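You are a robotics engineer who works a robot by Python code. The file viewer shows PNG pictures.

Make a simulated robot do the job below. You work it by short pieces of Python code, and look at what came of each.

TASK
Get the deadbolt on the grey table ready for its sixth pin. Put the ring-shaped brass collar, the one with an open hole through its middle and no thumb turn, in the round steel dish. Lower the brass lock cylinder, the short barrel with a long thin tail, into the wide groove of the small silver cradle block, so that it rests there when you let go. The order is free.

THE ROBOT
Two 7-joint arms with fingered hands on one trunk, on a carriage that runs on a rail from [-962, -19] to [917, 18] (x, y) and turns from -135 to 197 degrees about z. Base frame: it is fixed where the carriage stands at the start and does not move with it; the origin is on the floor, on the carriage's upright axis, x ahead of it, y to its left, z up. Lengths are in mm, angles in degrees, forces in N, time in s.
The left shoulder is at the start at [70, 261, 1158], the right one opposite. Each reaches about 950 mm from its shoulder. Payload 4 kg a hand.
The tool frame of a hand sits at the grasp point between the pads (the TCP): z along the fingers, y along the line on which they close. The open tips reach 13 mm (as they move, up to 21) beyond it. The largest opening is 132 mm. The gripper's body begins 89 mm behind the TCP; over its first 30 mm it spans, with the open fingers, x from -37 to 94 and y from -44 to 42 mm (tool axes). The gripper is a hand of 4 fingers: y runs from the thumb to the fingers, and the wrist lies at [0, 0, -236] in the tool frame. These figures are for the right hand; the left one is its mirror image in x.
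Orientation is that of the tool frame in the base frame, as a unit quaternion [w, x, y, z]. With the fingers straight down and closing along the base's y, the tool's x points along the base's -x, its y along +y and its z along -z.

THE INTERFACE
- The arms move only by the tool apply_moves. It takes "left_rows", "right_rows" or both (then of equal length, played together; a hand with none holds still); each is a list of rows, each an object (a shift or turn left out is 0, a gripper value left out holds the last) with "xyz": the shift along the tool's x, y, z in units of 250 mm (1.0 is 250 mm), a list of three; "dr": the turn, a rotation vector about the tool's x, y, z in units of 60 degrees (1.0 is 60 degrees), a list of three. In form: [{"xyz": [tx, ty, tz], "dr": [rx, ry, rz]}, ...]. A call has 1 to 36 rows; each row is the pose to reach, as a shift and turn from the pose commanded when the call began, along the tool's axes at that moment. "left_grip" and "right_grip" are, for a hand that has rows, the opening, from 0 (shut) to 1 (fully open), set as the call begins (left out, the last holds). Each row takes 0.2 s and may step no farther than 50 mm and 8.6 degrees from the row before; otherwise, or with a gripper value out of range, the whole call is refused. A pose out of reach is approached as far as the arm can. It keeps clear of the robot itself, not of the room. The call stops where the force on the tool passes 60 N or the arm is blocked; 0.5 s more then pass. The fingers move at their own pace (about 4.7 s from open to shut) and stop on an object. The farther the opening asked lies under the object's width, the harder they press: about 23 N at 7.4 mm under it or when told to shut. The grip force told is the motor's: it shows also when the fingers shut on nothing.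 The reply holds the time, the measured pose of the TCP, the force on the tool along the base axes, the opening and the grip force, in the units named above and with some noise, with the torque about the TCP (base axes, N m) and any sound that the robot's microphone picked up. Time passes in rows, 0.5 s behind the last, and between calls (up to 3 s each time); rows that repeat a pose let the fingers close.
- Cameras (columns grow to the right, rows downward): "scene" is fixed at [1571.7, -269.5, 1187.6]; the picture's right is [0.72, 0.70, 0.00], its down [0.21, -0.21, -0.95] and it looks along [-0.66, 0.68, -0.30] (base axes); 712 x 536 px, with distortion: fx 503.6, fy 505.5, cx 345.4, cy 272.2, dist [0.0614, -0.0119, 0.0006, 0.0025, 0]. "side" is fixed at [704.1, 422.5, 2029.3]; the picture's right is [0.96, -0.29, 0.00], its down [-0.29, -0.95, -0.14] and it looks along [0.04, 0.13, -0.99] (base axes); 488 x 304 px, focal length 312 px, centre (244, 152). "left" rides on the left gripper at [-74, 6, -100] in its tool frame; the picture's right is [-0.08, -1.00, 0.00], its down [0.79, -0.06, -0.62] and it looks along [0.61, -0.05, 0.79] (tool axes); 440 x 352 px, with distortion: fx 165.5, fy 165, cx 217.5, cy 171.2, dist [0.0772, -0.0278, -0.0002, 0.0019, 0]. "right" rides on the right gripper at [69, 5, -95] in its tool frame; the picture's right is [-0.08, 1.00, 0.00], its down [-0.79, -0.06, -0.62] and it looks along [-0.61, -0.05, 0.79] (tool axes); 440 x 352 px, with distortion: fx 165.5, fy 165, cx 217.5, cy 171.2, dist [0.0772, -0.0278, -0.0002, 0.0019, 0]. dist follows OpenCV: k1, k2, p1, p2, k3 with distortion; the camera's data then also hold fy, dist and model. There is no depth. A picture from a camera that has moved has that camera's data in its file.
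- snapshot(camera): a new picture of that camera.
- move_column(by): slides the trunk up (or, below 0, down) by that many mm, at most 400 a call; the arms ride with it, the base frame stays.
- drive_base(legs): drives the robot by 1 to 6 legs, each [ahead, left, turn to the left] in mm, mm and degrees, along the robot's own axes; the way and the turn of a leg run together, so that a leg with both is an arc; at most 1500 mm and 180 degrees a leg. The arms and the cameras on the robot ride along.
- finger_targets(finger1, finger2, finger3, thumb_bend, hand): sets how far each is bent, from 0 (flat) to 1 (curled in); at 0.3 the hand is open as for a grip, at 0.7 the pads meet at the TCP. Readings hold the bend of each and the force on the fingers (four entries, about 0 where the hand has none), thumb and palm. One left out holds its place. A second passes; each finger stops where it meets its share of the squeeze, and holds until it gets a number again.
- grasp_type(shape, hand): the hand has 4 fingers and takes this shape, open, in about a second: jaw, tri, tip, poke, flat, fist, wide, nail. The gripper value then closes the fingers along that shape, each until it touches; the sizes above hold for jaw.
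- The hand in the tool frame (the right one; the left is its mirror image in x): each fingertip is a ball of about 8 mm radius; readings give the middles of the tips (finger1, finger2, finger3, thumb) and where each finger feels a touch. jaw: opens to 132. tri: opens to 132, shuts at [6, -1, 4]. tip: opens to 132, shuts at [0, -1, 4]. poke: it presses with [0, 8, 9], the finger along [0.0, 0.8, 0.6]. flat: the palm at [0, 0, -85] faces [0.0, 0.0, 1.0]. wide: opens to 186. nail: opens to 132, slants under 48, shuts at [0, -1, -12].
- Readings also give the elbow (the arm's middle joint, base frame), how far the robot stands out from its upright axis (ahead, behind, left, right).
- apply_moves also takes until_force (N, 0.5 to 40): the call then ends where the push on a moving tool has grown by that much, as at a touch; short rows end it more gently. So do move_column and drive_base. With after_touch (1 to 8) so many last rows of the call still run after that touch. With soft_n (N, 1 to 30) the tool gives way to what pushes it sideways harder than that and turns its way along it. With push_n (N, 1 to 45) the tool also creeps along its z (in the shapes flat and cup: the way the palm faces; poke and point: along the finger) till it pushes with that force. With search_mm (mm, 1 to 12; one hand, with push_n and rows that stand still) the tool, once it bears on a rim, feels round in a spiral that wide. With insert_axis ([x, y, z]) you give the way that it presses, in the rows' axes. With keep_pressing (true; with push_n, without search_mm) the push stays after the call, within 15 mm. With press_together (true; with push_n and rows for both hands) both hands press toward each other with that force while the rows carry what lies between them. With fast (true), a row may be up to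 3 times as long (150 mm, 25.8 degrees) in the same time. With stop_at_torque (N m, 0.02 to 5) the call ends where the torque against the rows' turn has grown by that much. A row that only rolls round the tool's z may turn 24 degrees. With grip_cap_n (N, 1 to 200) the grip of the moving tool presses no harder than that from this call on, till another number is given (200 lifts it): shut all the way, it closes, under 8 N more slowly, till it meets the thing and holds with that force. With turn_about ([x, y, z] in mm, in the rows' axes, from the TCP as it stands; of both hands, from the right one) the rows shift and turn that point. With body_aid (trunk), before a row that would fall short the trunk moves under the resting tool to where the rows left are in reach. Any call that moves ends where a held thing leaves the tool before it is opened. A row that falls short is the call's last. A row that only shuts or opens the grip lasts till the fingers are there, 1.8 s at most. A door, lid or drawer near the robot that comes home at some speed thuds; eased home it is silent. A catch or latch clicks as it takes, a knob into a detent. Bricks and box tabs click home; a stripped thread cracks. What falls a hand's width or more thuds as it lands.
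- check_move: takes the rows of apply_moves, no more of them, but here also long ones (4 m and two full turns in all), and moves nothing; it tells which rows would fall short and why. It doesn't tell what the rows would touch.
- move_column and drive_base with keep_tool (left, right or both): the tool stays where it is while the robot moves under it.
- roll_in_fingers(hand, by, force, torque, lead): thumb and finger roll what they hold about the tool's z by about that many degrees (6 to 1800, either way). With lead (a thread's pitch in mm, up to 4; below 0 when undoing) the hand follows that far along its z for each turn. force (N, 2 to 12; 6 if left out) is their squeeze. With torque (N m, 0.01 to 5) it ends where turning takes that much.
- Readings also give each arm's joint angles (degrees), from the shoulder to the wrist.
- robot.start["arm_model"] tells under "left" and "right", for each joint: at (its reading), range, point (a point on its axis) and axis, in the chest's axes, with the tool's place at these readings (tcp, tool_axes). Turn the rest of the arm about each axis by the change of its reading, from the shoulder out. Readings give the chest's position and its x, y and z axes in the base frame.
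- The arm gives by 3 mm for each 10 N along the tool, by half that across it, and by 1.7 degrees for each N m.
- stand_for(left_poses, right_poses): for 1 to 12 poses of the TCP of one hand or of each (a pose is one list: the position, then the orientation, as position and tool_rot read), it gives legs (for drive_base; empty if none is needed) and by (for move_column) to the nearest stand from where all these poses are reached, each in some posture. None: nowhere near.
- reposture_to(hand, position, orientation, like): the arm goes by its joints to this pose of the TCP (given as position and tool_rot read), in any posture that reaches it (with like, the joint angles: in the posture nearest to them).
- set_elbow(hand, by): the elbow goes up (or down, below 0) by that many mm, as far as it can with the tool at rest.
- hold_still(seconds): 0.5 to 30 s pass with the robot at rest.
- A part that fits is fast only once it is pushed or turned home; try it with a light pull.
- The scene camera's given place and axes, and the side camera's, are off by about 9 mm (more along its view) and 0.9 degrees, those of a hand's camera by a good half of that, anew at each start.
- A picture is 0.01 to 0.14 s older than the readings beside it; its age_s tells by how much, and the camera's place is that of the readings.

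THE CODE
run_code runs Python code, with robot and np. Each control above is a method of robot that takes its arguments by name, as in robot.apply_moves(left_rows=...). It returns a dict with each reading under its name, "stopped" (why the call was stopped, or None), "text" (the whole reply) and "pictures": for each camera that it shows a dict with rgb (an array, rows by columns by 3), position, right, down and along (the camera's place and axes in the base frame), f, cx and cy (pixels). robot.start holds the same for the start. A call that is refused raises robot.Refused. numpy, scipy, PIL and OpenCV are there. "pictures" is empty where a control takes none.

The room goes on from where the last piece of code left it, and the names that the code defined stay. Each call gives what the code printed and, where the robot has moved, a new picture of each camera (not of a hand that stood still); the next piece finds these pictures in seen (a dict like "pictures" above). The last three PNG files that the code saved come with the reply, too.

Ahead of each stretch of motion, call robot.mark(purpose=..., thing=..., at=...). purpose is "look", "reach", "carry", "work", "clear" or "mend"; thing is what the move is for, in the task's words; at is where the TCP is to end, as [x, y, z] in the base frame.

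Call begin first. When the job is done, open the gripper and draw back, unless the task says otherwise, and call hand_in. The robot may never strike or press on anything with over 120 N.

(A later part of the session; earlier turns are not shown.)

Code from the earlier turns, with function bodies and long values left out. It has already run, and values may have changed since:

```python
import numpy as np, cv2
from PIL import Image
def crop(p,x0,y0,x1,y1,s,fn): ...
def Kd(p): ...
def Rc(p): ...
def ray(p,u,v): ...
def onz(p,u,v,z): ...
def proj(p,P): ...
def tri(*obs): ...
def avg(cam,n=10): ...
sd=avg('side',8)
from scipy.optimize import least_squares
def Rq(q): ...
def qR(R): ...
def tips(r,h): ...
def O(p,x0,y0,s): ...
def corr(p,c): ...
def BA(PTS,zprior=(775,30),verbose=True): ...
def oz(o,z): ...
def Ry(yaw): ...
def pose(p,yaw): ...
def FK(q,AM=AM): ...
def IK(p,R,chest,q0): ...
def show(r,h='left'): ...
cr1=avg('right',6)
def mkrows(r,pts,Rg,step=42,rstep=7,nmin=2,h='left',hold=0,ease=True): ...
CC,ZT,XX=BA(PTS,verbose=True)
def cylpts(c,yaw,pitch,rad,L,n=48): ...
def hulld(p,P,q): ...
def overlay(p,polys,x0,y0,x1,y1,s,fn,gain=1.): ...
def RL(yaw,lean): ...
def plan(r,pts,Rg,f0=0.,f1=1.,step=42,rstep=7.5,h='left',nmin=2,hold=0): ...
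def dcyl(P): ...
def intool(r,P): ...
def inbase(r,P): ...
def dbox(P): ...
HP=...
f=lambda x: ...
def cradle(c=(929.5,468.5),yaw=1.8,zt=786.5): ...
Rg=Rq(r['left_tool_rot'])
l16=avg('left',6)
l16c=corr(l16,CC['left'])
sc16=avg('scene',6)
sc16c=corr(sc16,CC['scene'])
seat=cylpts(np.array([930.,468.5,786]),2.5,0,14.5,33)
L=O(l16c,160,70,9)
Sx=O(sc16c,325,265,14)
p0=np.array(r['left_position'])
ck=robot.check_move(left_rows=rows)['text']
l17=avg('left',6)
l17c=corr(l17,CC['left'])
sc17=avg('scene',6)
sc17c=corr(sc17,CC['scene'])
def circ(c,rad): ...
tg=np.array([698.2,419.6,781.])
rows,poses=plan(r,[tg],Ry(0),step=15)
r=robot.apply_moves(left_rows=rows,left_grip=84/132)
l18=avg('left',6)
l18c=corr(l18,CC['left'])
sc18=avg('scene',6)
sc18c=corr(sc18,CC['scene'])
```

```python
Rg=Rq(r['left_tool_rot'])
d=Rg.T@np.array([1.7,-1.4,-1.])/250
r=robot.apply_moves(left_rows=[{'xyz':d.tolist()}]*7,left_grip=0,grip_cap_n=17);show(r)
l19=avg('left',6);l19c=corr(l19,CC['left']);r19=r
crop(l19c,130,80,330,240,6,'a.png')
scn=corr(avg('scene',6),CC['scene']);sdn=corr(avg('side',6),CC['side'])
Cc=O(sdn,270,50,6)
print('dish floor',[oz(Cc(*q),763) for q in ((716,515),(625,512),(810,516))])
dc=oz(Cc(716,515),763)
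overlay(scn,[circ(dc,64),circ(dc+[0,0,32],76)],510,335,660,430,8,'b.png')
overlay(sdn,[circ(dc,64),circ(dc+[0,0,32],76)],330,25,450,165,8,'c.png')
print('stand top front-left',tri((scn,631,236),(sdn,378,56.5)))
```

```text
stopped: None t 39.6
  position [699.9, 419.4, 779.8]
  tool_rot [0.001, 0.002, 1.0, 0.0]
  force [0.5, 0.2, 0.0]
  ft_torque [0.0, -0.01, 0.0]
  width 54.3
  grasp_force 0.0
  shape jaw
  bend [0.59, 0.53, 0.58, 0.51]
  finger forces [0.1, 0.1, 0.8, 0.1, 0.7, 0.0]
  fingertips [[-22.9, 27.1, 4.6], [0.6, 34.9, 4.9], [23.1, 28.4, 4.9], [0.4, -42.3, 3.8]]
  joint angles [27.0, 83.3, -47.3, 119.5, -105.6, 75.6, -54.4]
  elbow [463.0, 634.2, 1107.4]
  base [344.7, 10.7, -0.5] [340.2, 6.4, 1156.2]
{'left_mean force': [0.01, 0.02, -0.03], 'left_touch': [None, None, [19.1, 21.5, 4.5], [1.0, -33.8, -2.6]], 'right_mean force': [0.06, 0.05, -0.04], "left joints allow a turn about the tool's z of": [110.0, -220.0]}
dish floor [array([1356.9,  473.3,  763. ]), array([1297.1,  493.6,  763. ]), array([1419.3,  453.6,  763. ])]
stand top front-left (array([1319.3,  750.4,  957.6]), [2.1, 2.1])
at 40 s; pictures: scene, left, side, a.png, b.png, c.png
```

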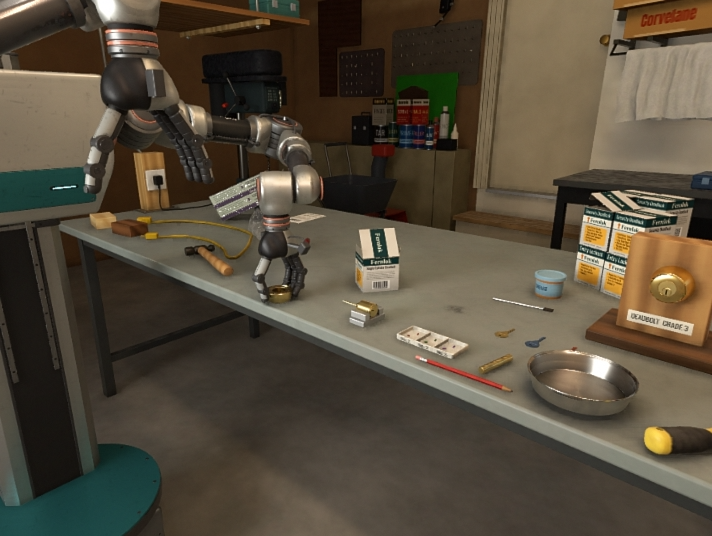

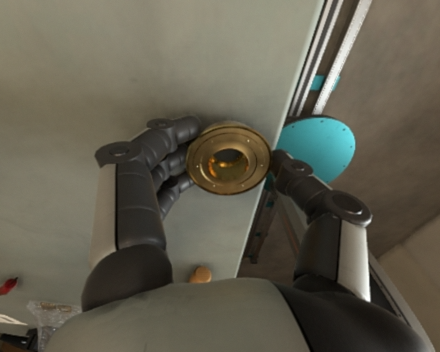

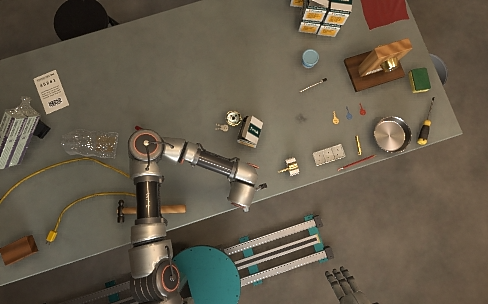

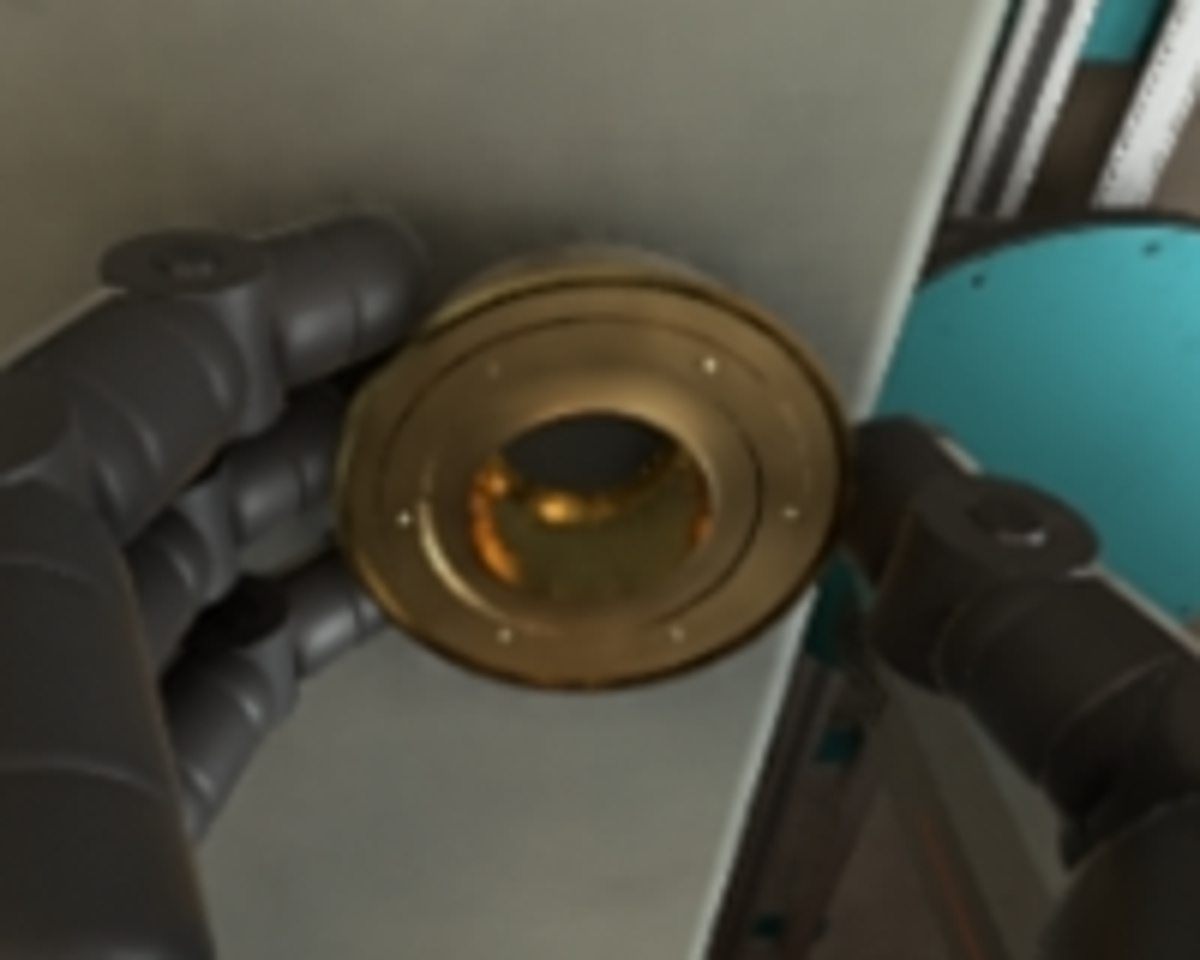

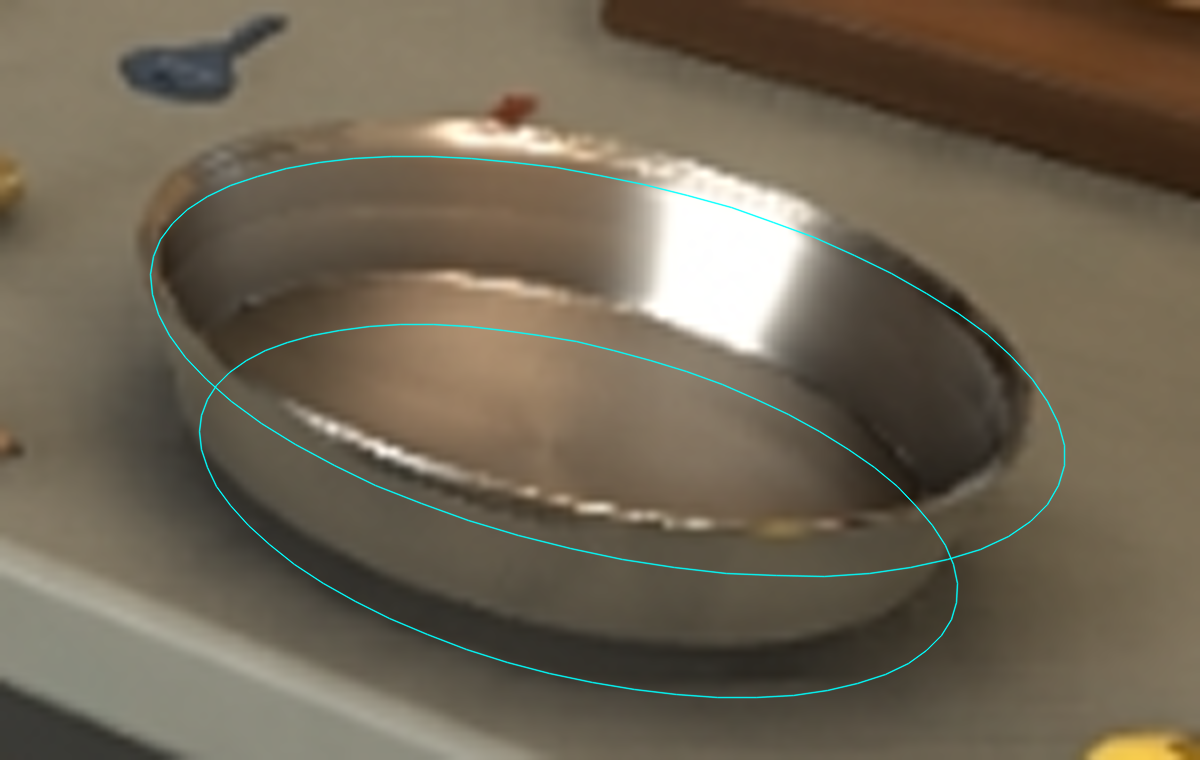

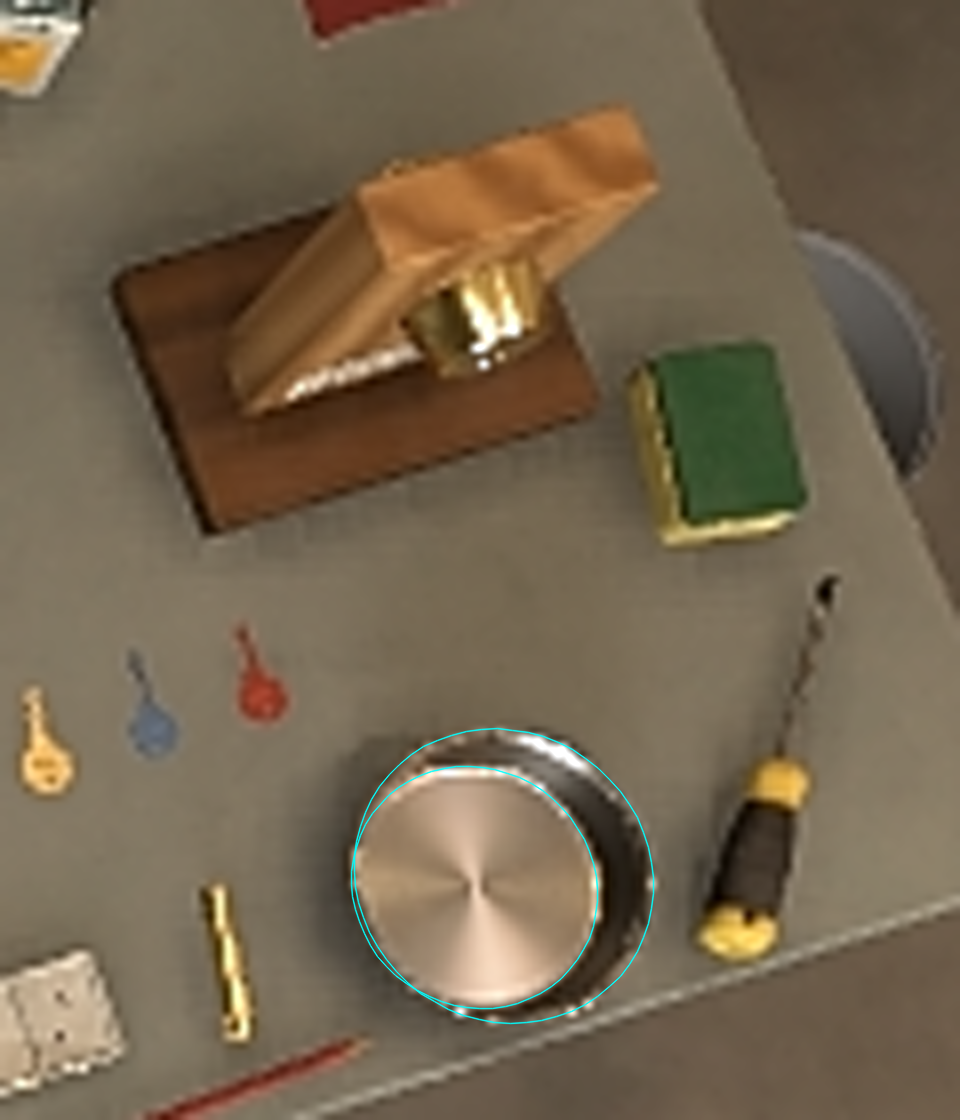

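```python
Sx=O(scn,510,335,8);Dx=O(sdn,330,25,8)
print('floor centre',tri(Sx(546,443)[:3],Dx(477,888)[:3]))
rimS=[Sx(*q)[1:3] for q in((140,240),(250,133),(450,118),(700,165),(950,290),(1030,405),(900,522),(700,525),(450,472),(220,360))]
rimD=[Dx(*q)[1:3] for q in((353,882),(654,883),(500,729),(495,1022),(575,1012),(400,775),(610,780))]
s=least_squares(lambda x:np.r_[hulld(scn,circ(x[:3],x[3]),rimS),hulld(sdn,circ(x[:3],x[3]),rimD)],[1352,472,800,75]);print('rim',s.x.round(1),s.fun.round(1))
r=robot.apply_moves(left_rows=[{'xyz':[0,0,0]}]*2);show(r)
```

```text
floor centre (array([1352.8,  471.9,  773.2]), [0.2, 0.2])
rim [1352.7  471.7  802.8   74.9] [-0.5  0.5  0.5  0.3 -0.5 -0.6  0.9  0.2 -0.2 -0.2  0.5  0.1  0.5 -0.2
  0.1 -0.6  0.2]
stopped: None t 40.5
  position [699.9, 419.4, 779.5]
  tool_rot [0.001, 0.002, 1.0, 0.0]
  force [0.0, -0.7, 0.3]
  ft_torque [0.0, 0.0, -0.03]
  width 49.5
  grasp_force 17.0
  shape jaw
  bend [0.61, 0.55, 0.59, 0.52]
  finger forces [4.9, 5.4, 6.3, 0.0, 15.4, 0.0]
  fingertips [[-23.0, 22.5, 5.7], [0.0, 32.9, 4.6], [23.7, 26.7, 5.4], [0.2, -39.0, 2.6]]
  joint angles [26.9, 83.2, -47.3, 119.5, -105.6, 75.5, -54.4]
  elbow [463.0, 634.2, 1107.4]
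  base [344.7, 10.7, -0.5] [340.2, 6.3, 1156.2]
{'left_mean force': [0.1, 0.1, -0.06], 'left_touch': [[-18.8, 19.6, 3.7], [0.6, 27.9, 3.2], [20.3, 23.0, 3.1], [1.4, -32.6, -0.9]], 'right_mean force': [-0.08, -0.22, 0.17], "left joints allow a turn about the tool's z of": [110.0, -220.0]}
at 40 s; pictures: scene, left, side
```

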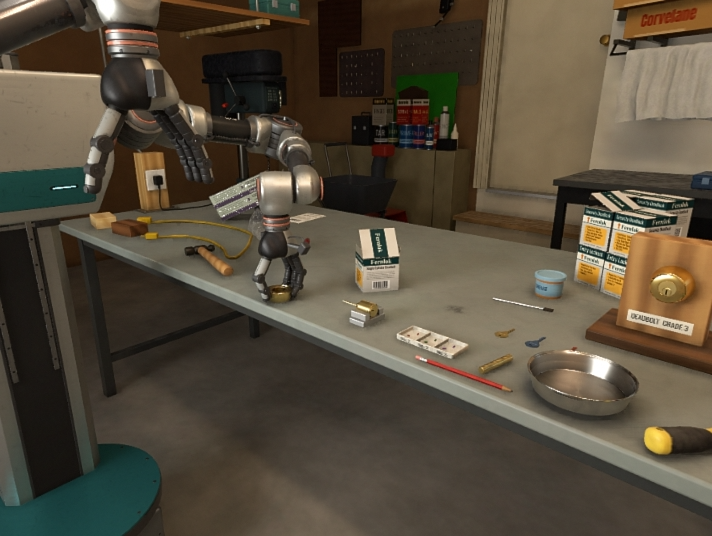

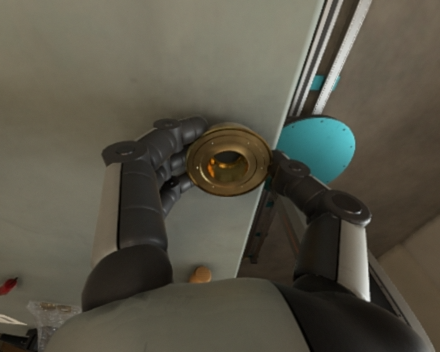

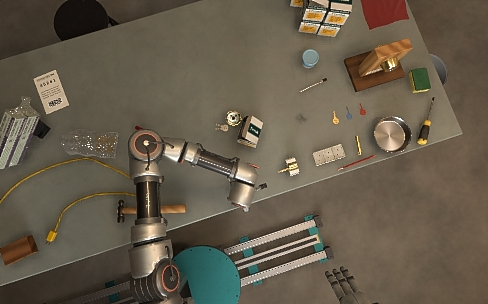

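```python
print('far bench',onz(corr(cr1,CC['right']),210,237,100).round(0))
robot.mark(purpose='carry',thing='ring-shaped brass collar',at=[1353,473,790])
p0=np.array(r['left_position']);tg=np.array([890,462,880.])
rows,poses=plan(r,[p0+[0,0,80],tg+[-110,-25,0],tg],Ry(0),step=38)
print([float(dbox(p+HP[HP[:,1]!=111]@R.T).min().round(0)) for p,R in poses])
ck=robot.check_move(left_rows=rows)['text'];assert ck.startswith('every row'),ck
r=robot.apply_moves(left_rows=rows);show(r)
assert r['stopped'] is None and r['left_grasp_force']>10 and r['left_width']>44
dx=1350-r['left_position'][0]
r=robot.drive_base(legs=[[dx,dx*.0197,0]]);show(r)
l20=avg('left',6);l20c=corr(l20,CC['left']);r20=r
sc20c=corr(avg('scene',6),CC['scene'])
dish=[circ([1352.7,471.8,803],75),circ([1352.7,471.8,772],63)]
overlay(l20c,dish,110,20,350,220,5,'a.png')
overlay(sc20c,dish,500,270,670,430,6,'b.png')
```

```text
far bench [2672. -161.  100.]
[75.0, 91.0, 110.0, 99.0, 91.0, 85.0, 76.0, 79.0, 82.0]
stopped: None t 42.8
  position [891.6, 461.4, 880.5]
  tool_rot [0.0, 0.002, 1.0, -0.001]
  force [0.7, 0.4, -1.7]
  ft_torque [0.02, 0.02, -0.01]
  width 49.0
  grasp_force 17.2
  shape jaw
  bend [0.61, 0.55, 0.59, 0.52]
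  finger forces [4.9, 6.0, 6.3, 0.0, 16.2, 0.0]
  fingertips [[-23.1, 21.8, 4.7], [0.0, 32.9, 4.6], [23.7, 26.7, 5.4], [0.2, -39.0, 2.6]]
  joint angles [53.0, 60.7, -41.7, 85.1, -108.6, 102.8, -75.1]
  elbow [586.6, 580.3, 1057.1]
  base [344.7, 10.7, -0.5] [340.1, 6.3, 1156.2]
{'left_touch': [[-19.4, 19.3, 3.5], [1.4, 27.9, 3.2], [19.7, 22.1, 2.3], [1.2, -32.8, -0.8]], "left joints allow a turn about the tool's z of": [100.0, -250.0]}
stopped: None t 46.0
  position [1358.5, 471.5, 881.9]
  tool_rot [-0.001, 0.0, 1.0, -0.001]
  force [0.5, 0.3, -0.8]
  ft_torque [0.0, 0.03, 0.01]
  width 49.0
  grasp_force 16.8
  shape jaw
  bend [0.61, 0.55, 0.59, 0.52]
  finger forces [4.8, 6.0, 6.3, 0.1, 16.0, 0.0]
  fingertips [[-23.1, 21.8, 4.7], [0.0, 32.9, 4.6], [23.7, 26.7, 5.4], [0.2, -39.0, 2.6]]
  joint angles [53.1, 60.7, -41.7, 85.2, -108.6, 103.0, -74.8]
  elbow [1053.4, 589.9, 1054.2]
  base [804.6, 14.1, -0.3] [808.3, 15.9, 1155.7]
{'left_touch': [[-18.6, 18.3, 2.3], [1.1, 27.6, 2.6], [20.1, 22.1, 2.8], [0.6, -32.7, -0.2]]}
at 46 s; pictures: scene, right, left, side, a.png, b.png
```

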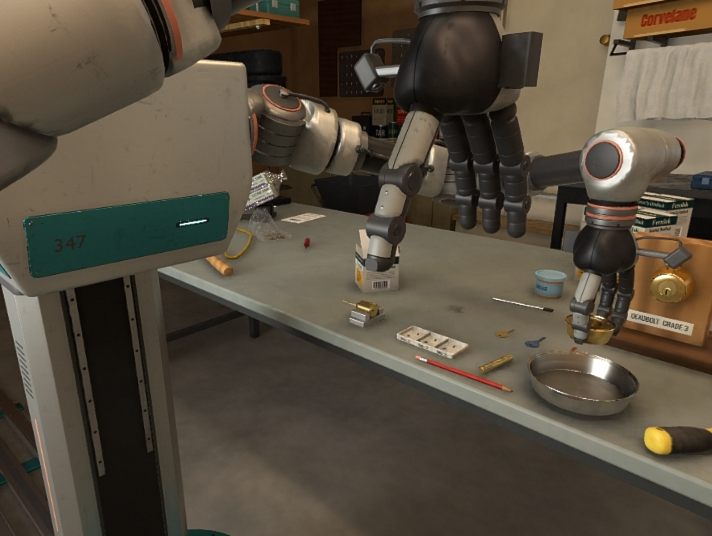

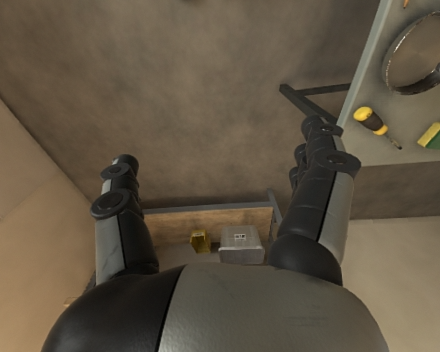

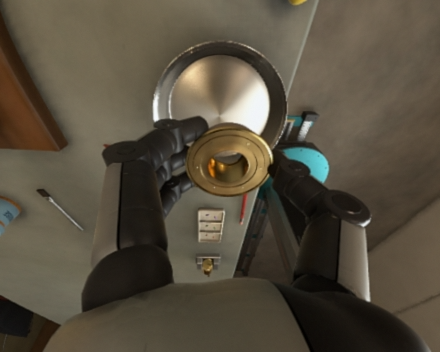

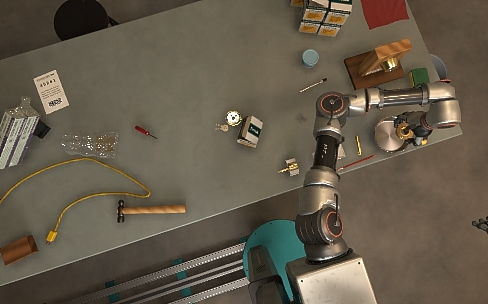

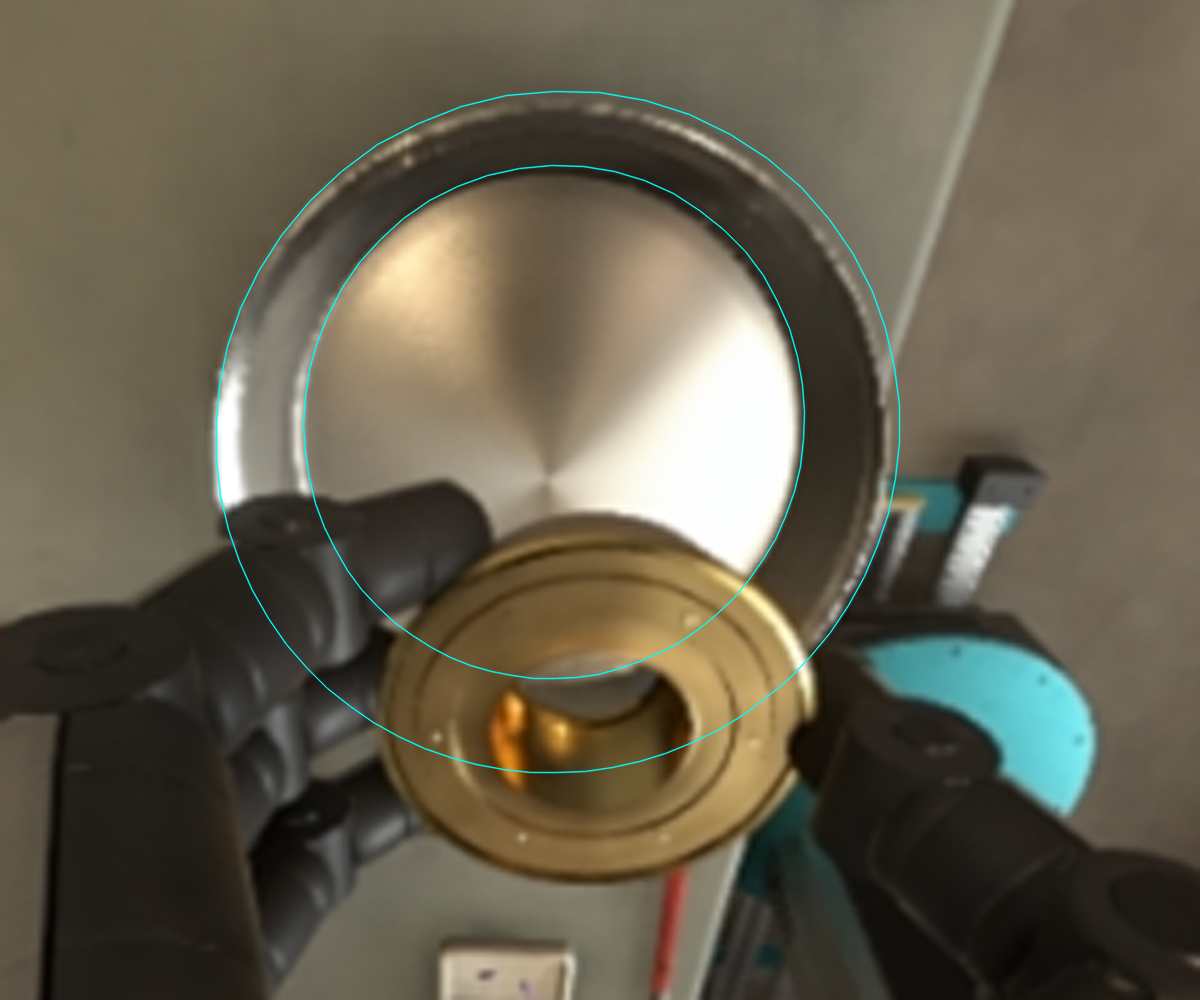

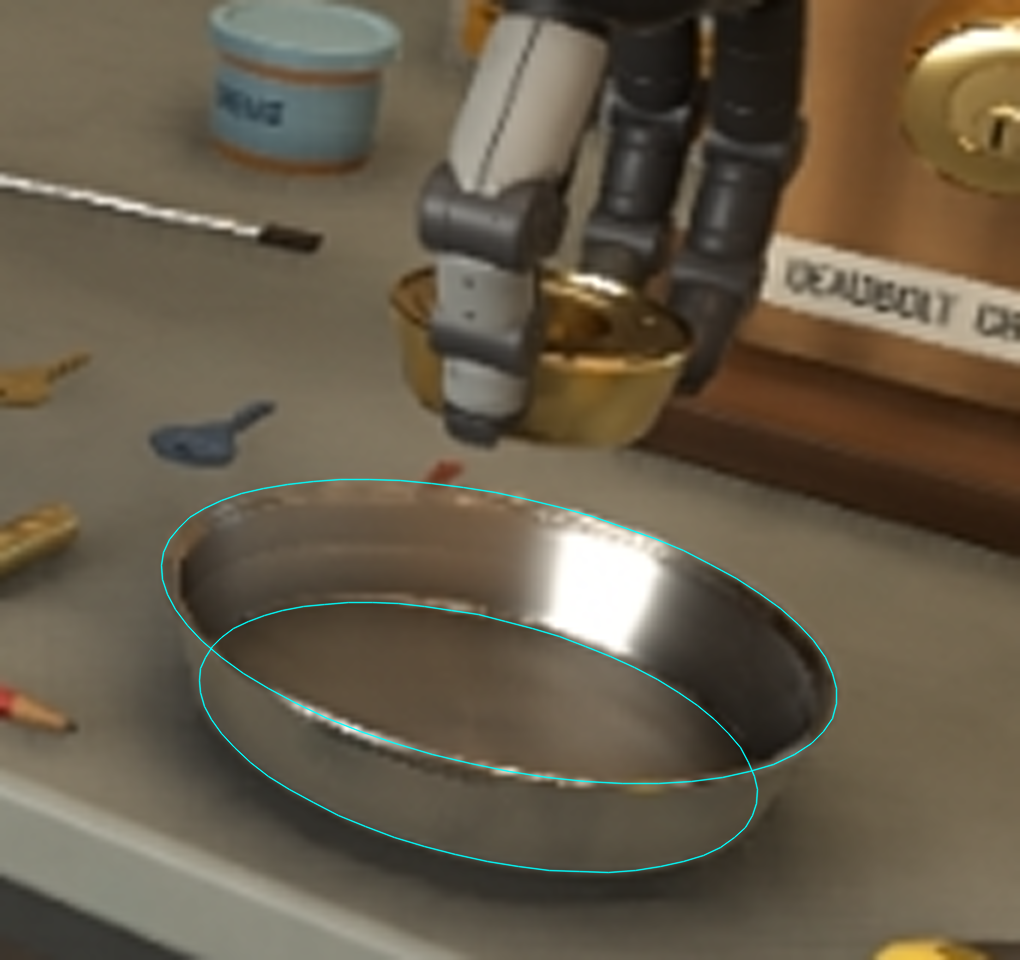

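```python
tg=np.array([1352,475.5,801.])
robot.mark(purpose='carry',thing='ring-shaped brass collar',at=[1352,475.5,790])
rows,poses=plan(r,[tg+[0,0,40],tg],Ry(0),step=22)
r=robot.apply_moves(left_rows=rows);show(r)
Rg=Rq(r['left_tool_rot'])
if r['left_force'][2]<1:
    rows=[{'xyz':(Rg.T@np.array([0,0,-2.*i])/250).tolist()} for i in range(1,12)]
    r=robot.apply_moves(left_rows=rows,until_force=3);show(r)
l21c=corr(avg('left',6),CC['left']);sc21c=corr(avg('scene',6),CC['scene'])
crop(l21c,90,30,370,270,4,'a.png')
crop(sc21c,500,300,670,430,6,'b.png')
```

```text
stopped: None t 47.3
  position [1353.4, 474.7, 800.2]
  tool_rot [-0.001, 0.0, 1.0, -0.001]
  force [-0.3, -1.2, -0.7]
  ft_torque [0.01, 0.01, 0.02]
  width 49.0
  grasp_force 16.8
  shape jaw
  bend [0.61, 0.55, 0.59, 0.52]
  finger forces [5.0, 5.7, 6.3, 0.0, 16.0, 0.0]
  fingertips [[-23.1, 21.8, 4.7], [0.0, 32.9, 4.6], [23.7, 26.7, 5.4], [0.2, -39.0, 2.6]]
  joint angles [45.6, 60.5, -43.8, 83.2, -110.5, 93.2, -76.1]
  elbow [1039.6, 586.8, 1030.7]
  base [804.8, 14.1, -0.3] [807.8, 15.8, 1155.7]
{'left_touch': [[-18.7, 18.7, 2.9], [1.4, 28.0, 3.1], [20.3, 22.5, 3.5], [0.3, -32.4, -0.7]], "left joints allow a turn about the tool's z of": [90.0, -260.0]}
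stopped: stopped in row 6 (left hand): the force on the tool changed by as much as was asked; the commanded pose now lies on the row's line, as far along as the tool got t 49.1
  position [1351.2, 475.3, 793.0]
  tool_rot [-0.001, 0.0, 1.0, 0.0]
  force [0.3, -0.4, -0.5]
  ft_torque [0.03, 0.0, 0.03]
  width 49.0
  grasp_force 17.1
  shape jaw
  bend [0.62, 0.55, 0.59, 0.52]
  finger forces [5.4, 5.8, 6.8, 0.1, 16.1, 0.1]
  fingertips [[-23.1, 21.8, 4.7], [0.0, 32.9, 4.6], [23.7, 26.7, 5.4], [0.2, -39.0, 2.6]]
  joint angles [44.8, 60.5, -44.0, 83.0, -110.8, 92.2, -76.1]
  elbow [1039.7, 588.0, 1028.5]
  base [804.8, 14.1, -0.3] [807.8, 15.8, 1155.7]
{'left_touch': [[-18.5, 17.0, 3.0], [0.8, 27.2, 3.9], [20.2, 21.5, 3.2], [0.6, -32.1, -1.0]], "left joints allow a turn about the tool's z of": [90.0, -260.0], 'stopped in row 6 (left hand)': "the force on the tool changed by as much as was asked; the commanded pose now lies on the row's line, as far along as the tool got"}
at 49 s; pictures: scene, left, side, a.png, b.png
```

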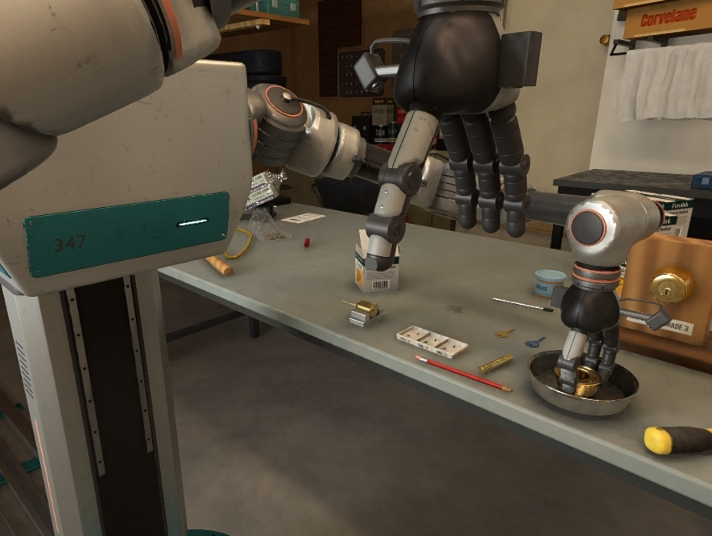

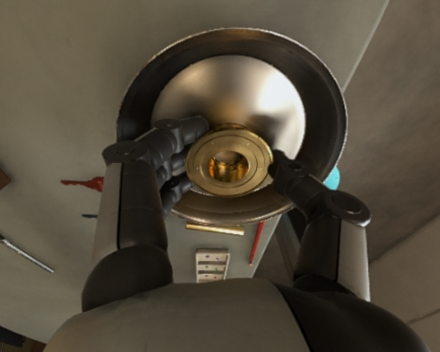

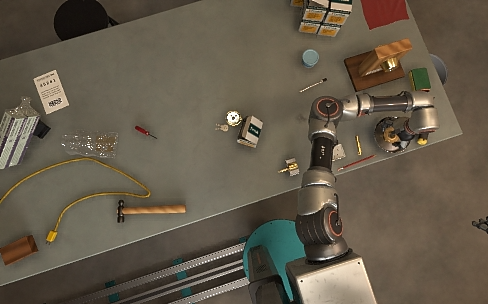

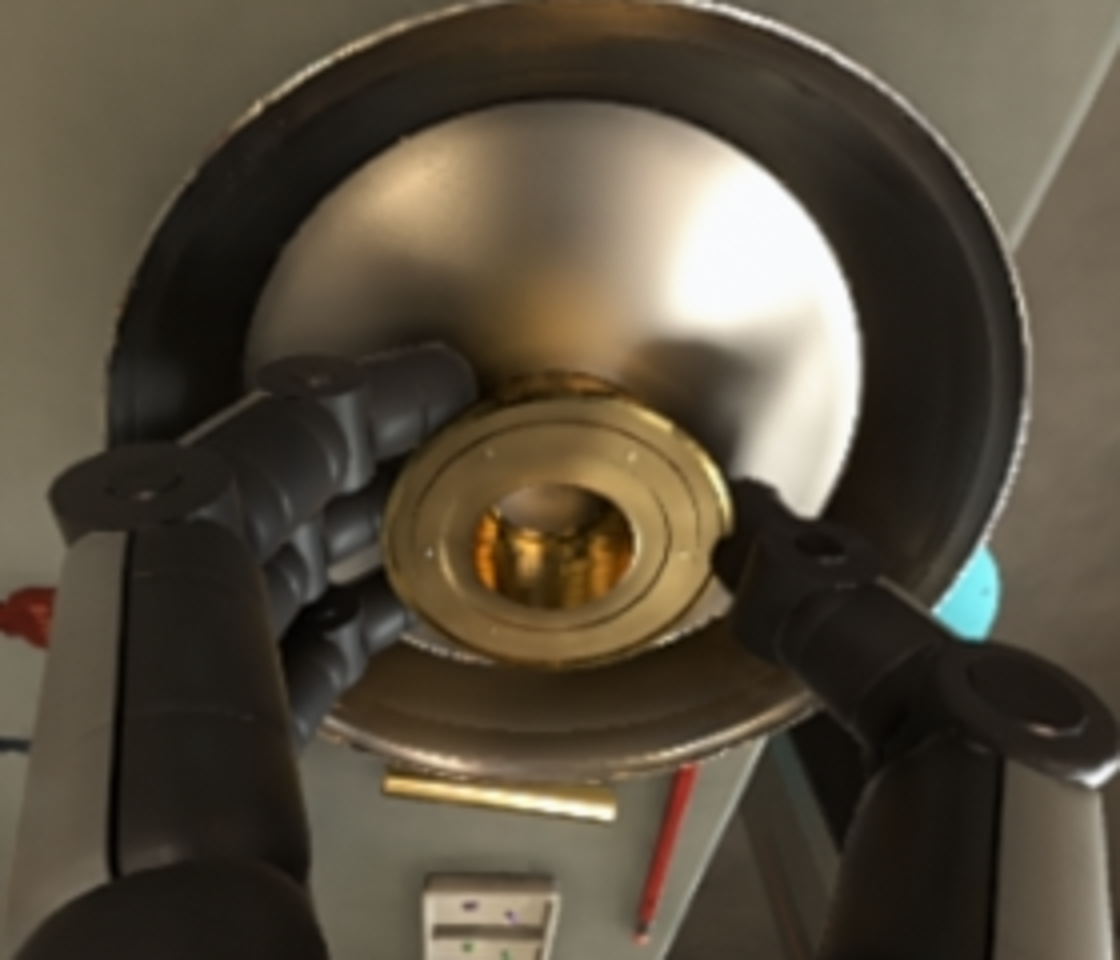

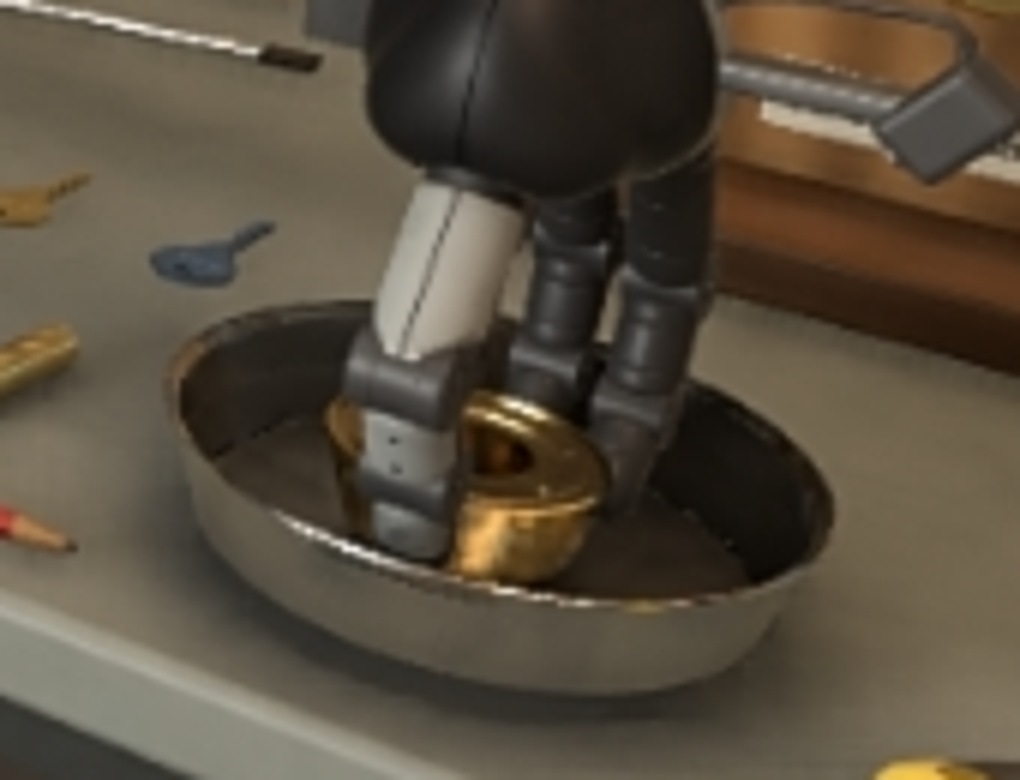

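```python
robot.mark(purpose='clear',thing='ring-shaped brass collar',at=[1300,455,950])
r=robot.apply_moves(left_rows=[{'xyz':[0,0,0]}],left_grip=78/132);show(r)
if r['left_width']<74:
    r=robot.apply_moves(left_rows=[{'xyz':[0,0,0]}]);show(r)
assert r['left_width']>=74 and max(r['left_finger forces'])<1.5
p0=np.array(r['left_position']);tg=np.array([1300,455,950.])
rows,poses=plan(r,[p0+[0,0,70],p0+[0,0,130],tg],Rq(r['left_tool_rot']),step=32)
ck=robot.check_move(left_rows=rows)['text'];assert ck.startswith('every row'),ck
r=robot.apply_moves(left_rows=rows);show(r)
lE=avg('left',6);scE=avg('scene',8);sdE=avg('side',8)
crop(scE,320,270,712,470,3,'a.png')
crop(scE,335,285,400,335,16,'b.png')
Image.fromarray(np.vstack([sd['rgb'],sdE['rgb']])).resize((976,1216),Image.BICUBIC).save('c.png')
```

```text
stopped: None t 50.5
  position [1351.2, 475.4, 793.0]
  tool_rot [-0.001, 0.0, 1.0, -0.001]
  force [0.0, 0.1, -0.2]
  ft_torque [0.02, 0.01, -0.01]
  width 77.1
  grasp_force 0.0
  shape jaw
  bend [0.47, 0.47, 0.47, 0.47]
  finger forces [0.1, 0.0, 0.1, 0.0, 0.0, 0.1]
  fingertips [[-23.2, 46.0, 5.2], [0.4, 47.3, 5.2], [23.3, 46.5, 5.1], [0.5, -50.0, 2.4]]
  joint angles [44.8, 60.5, -44.0, 83.0, -110.8, 92.2, -76.1]
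  elbow [1039.7, 588.0, 1028.5]
  base [804.8, 14.1, -0.3] [807.8, 15.8, 1155.7]
{'left_mean force': [-0.2, 0.25, 0.2], 'right_mean force': [0.15, 0.03, -0.08], "left joints allow a turn about the tool's z of": [90.0, -260.0]}
stopped: None t 52.5
  position [1299.9, 453.4, 949.7]
  tool_rot [0.0, 0.0, 1.0, 0.0]
  force [-0.2, 1.4, 0.6]
  ft_torque [0.0, 0.01, 0.0]
  width 77.7
  grasp_force 0.2
  shape jaw
  bend [0.47, 0.47, 0.47, 0.47]
  finger forces [0.1, 0.1, 0.1, 0.0, 0.0, 0.0]
  fingertips [[-22.8, 47.0, 5.3], [0.4, 47.3, 5.2], [23.3, 46.5, 5.1], [-0.3, -48.6, 2.7]]
  joint angles [57.2, 68.3, -42.7, 98.6, -99.4, 107.7, -65.7]
  elbow [1028.1, 613.9, 1090.1]
  base [804.8, 14.1, -0.3] [807.9, 15.8, 1155.5]
{"left joints allow a turn about the tool's z of": [100.0, -240.0]}
at 53 s; pictures: scene, left, side, a.png, b.png, c.png
```

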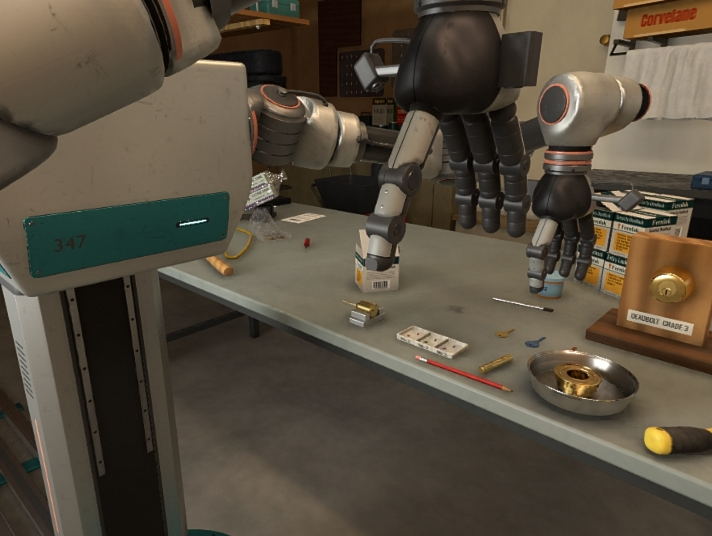

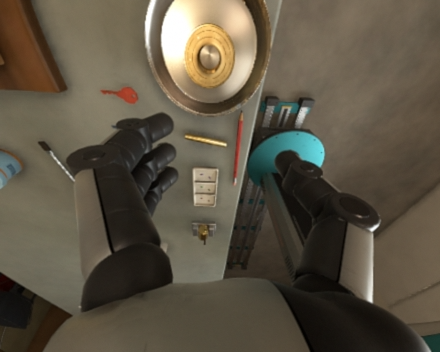

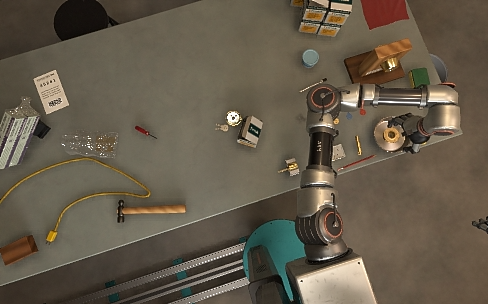

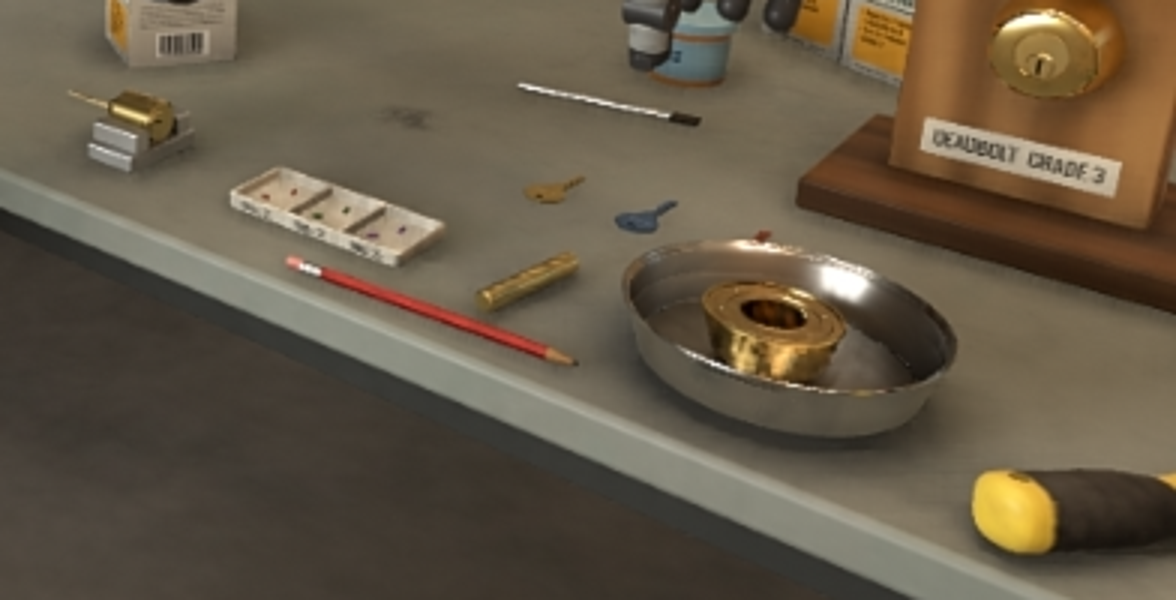

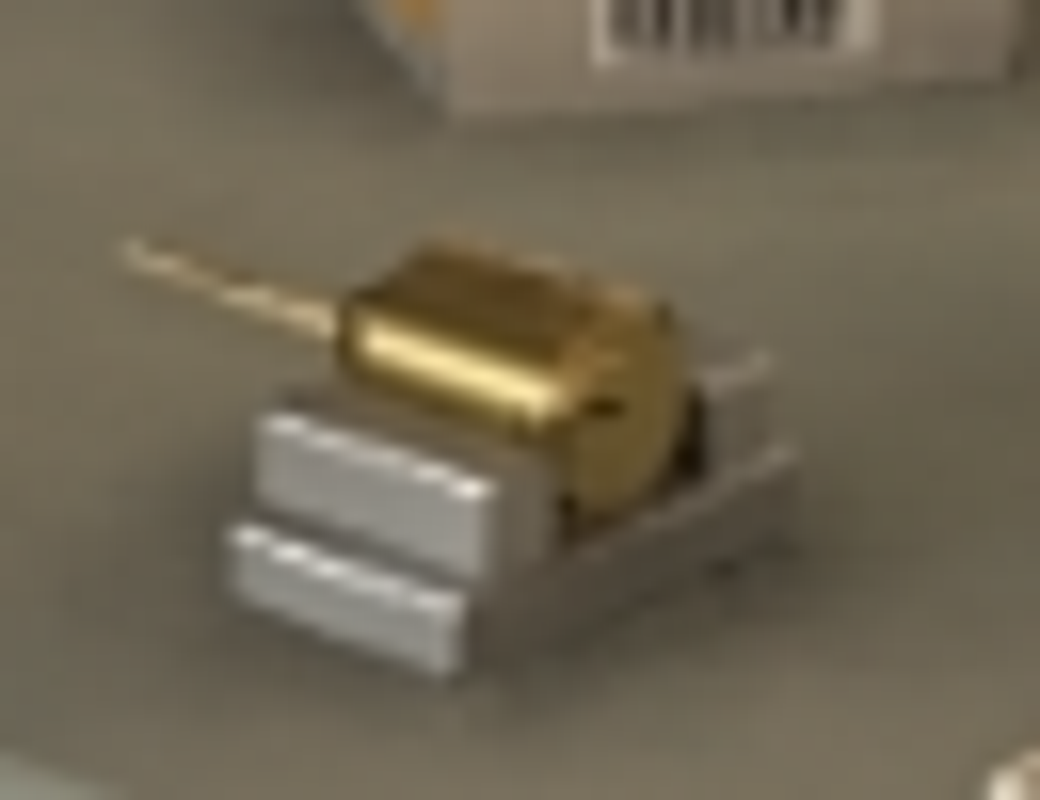

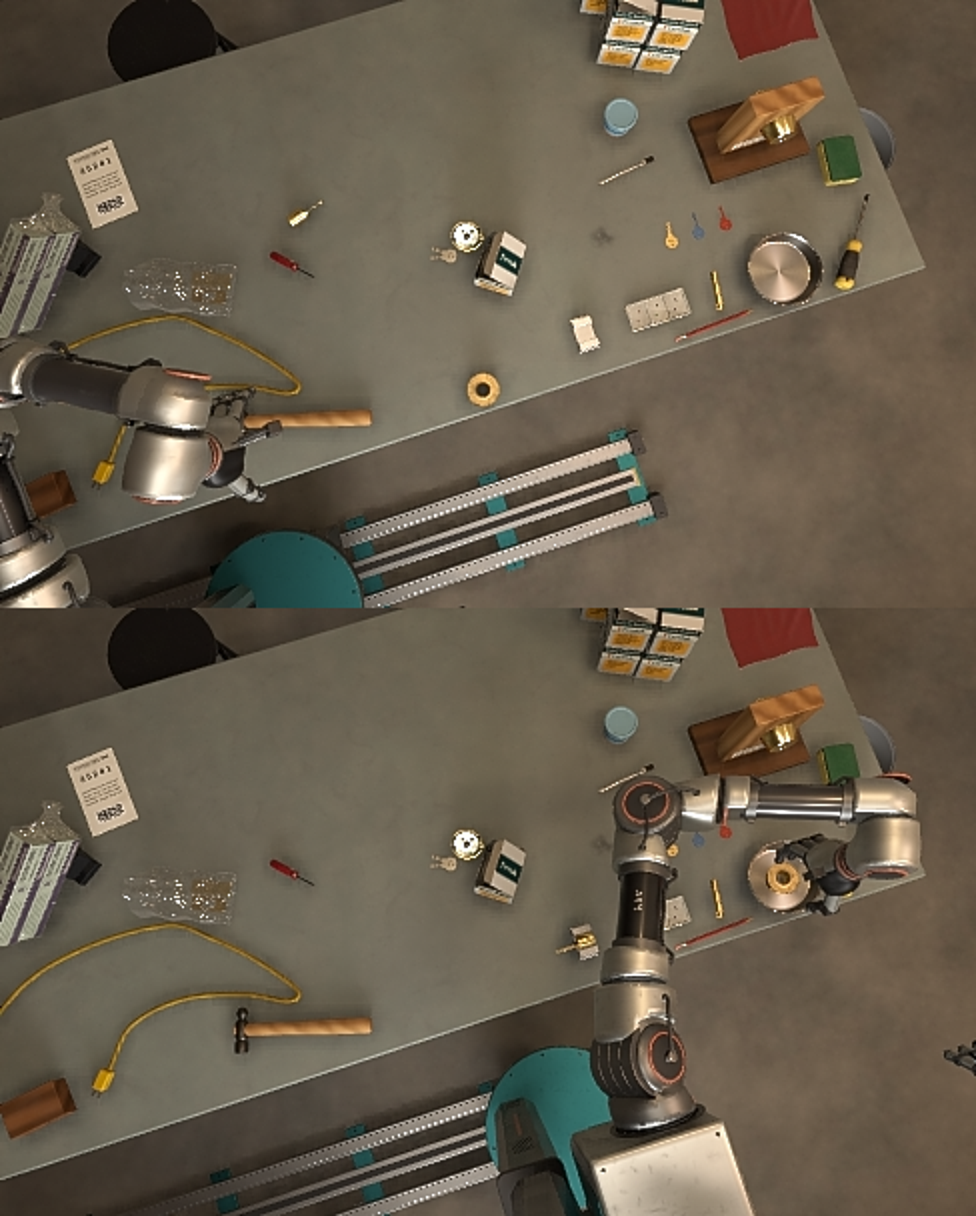

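Request:
hand_in()

```text
Handed in.
```

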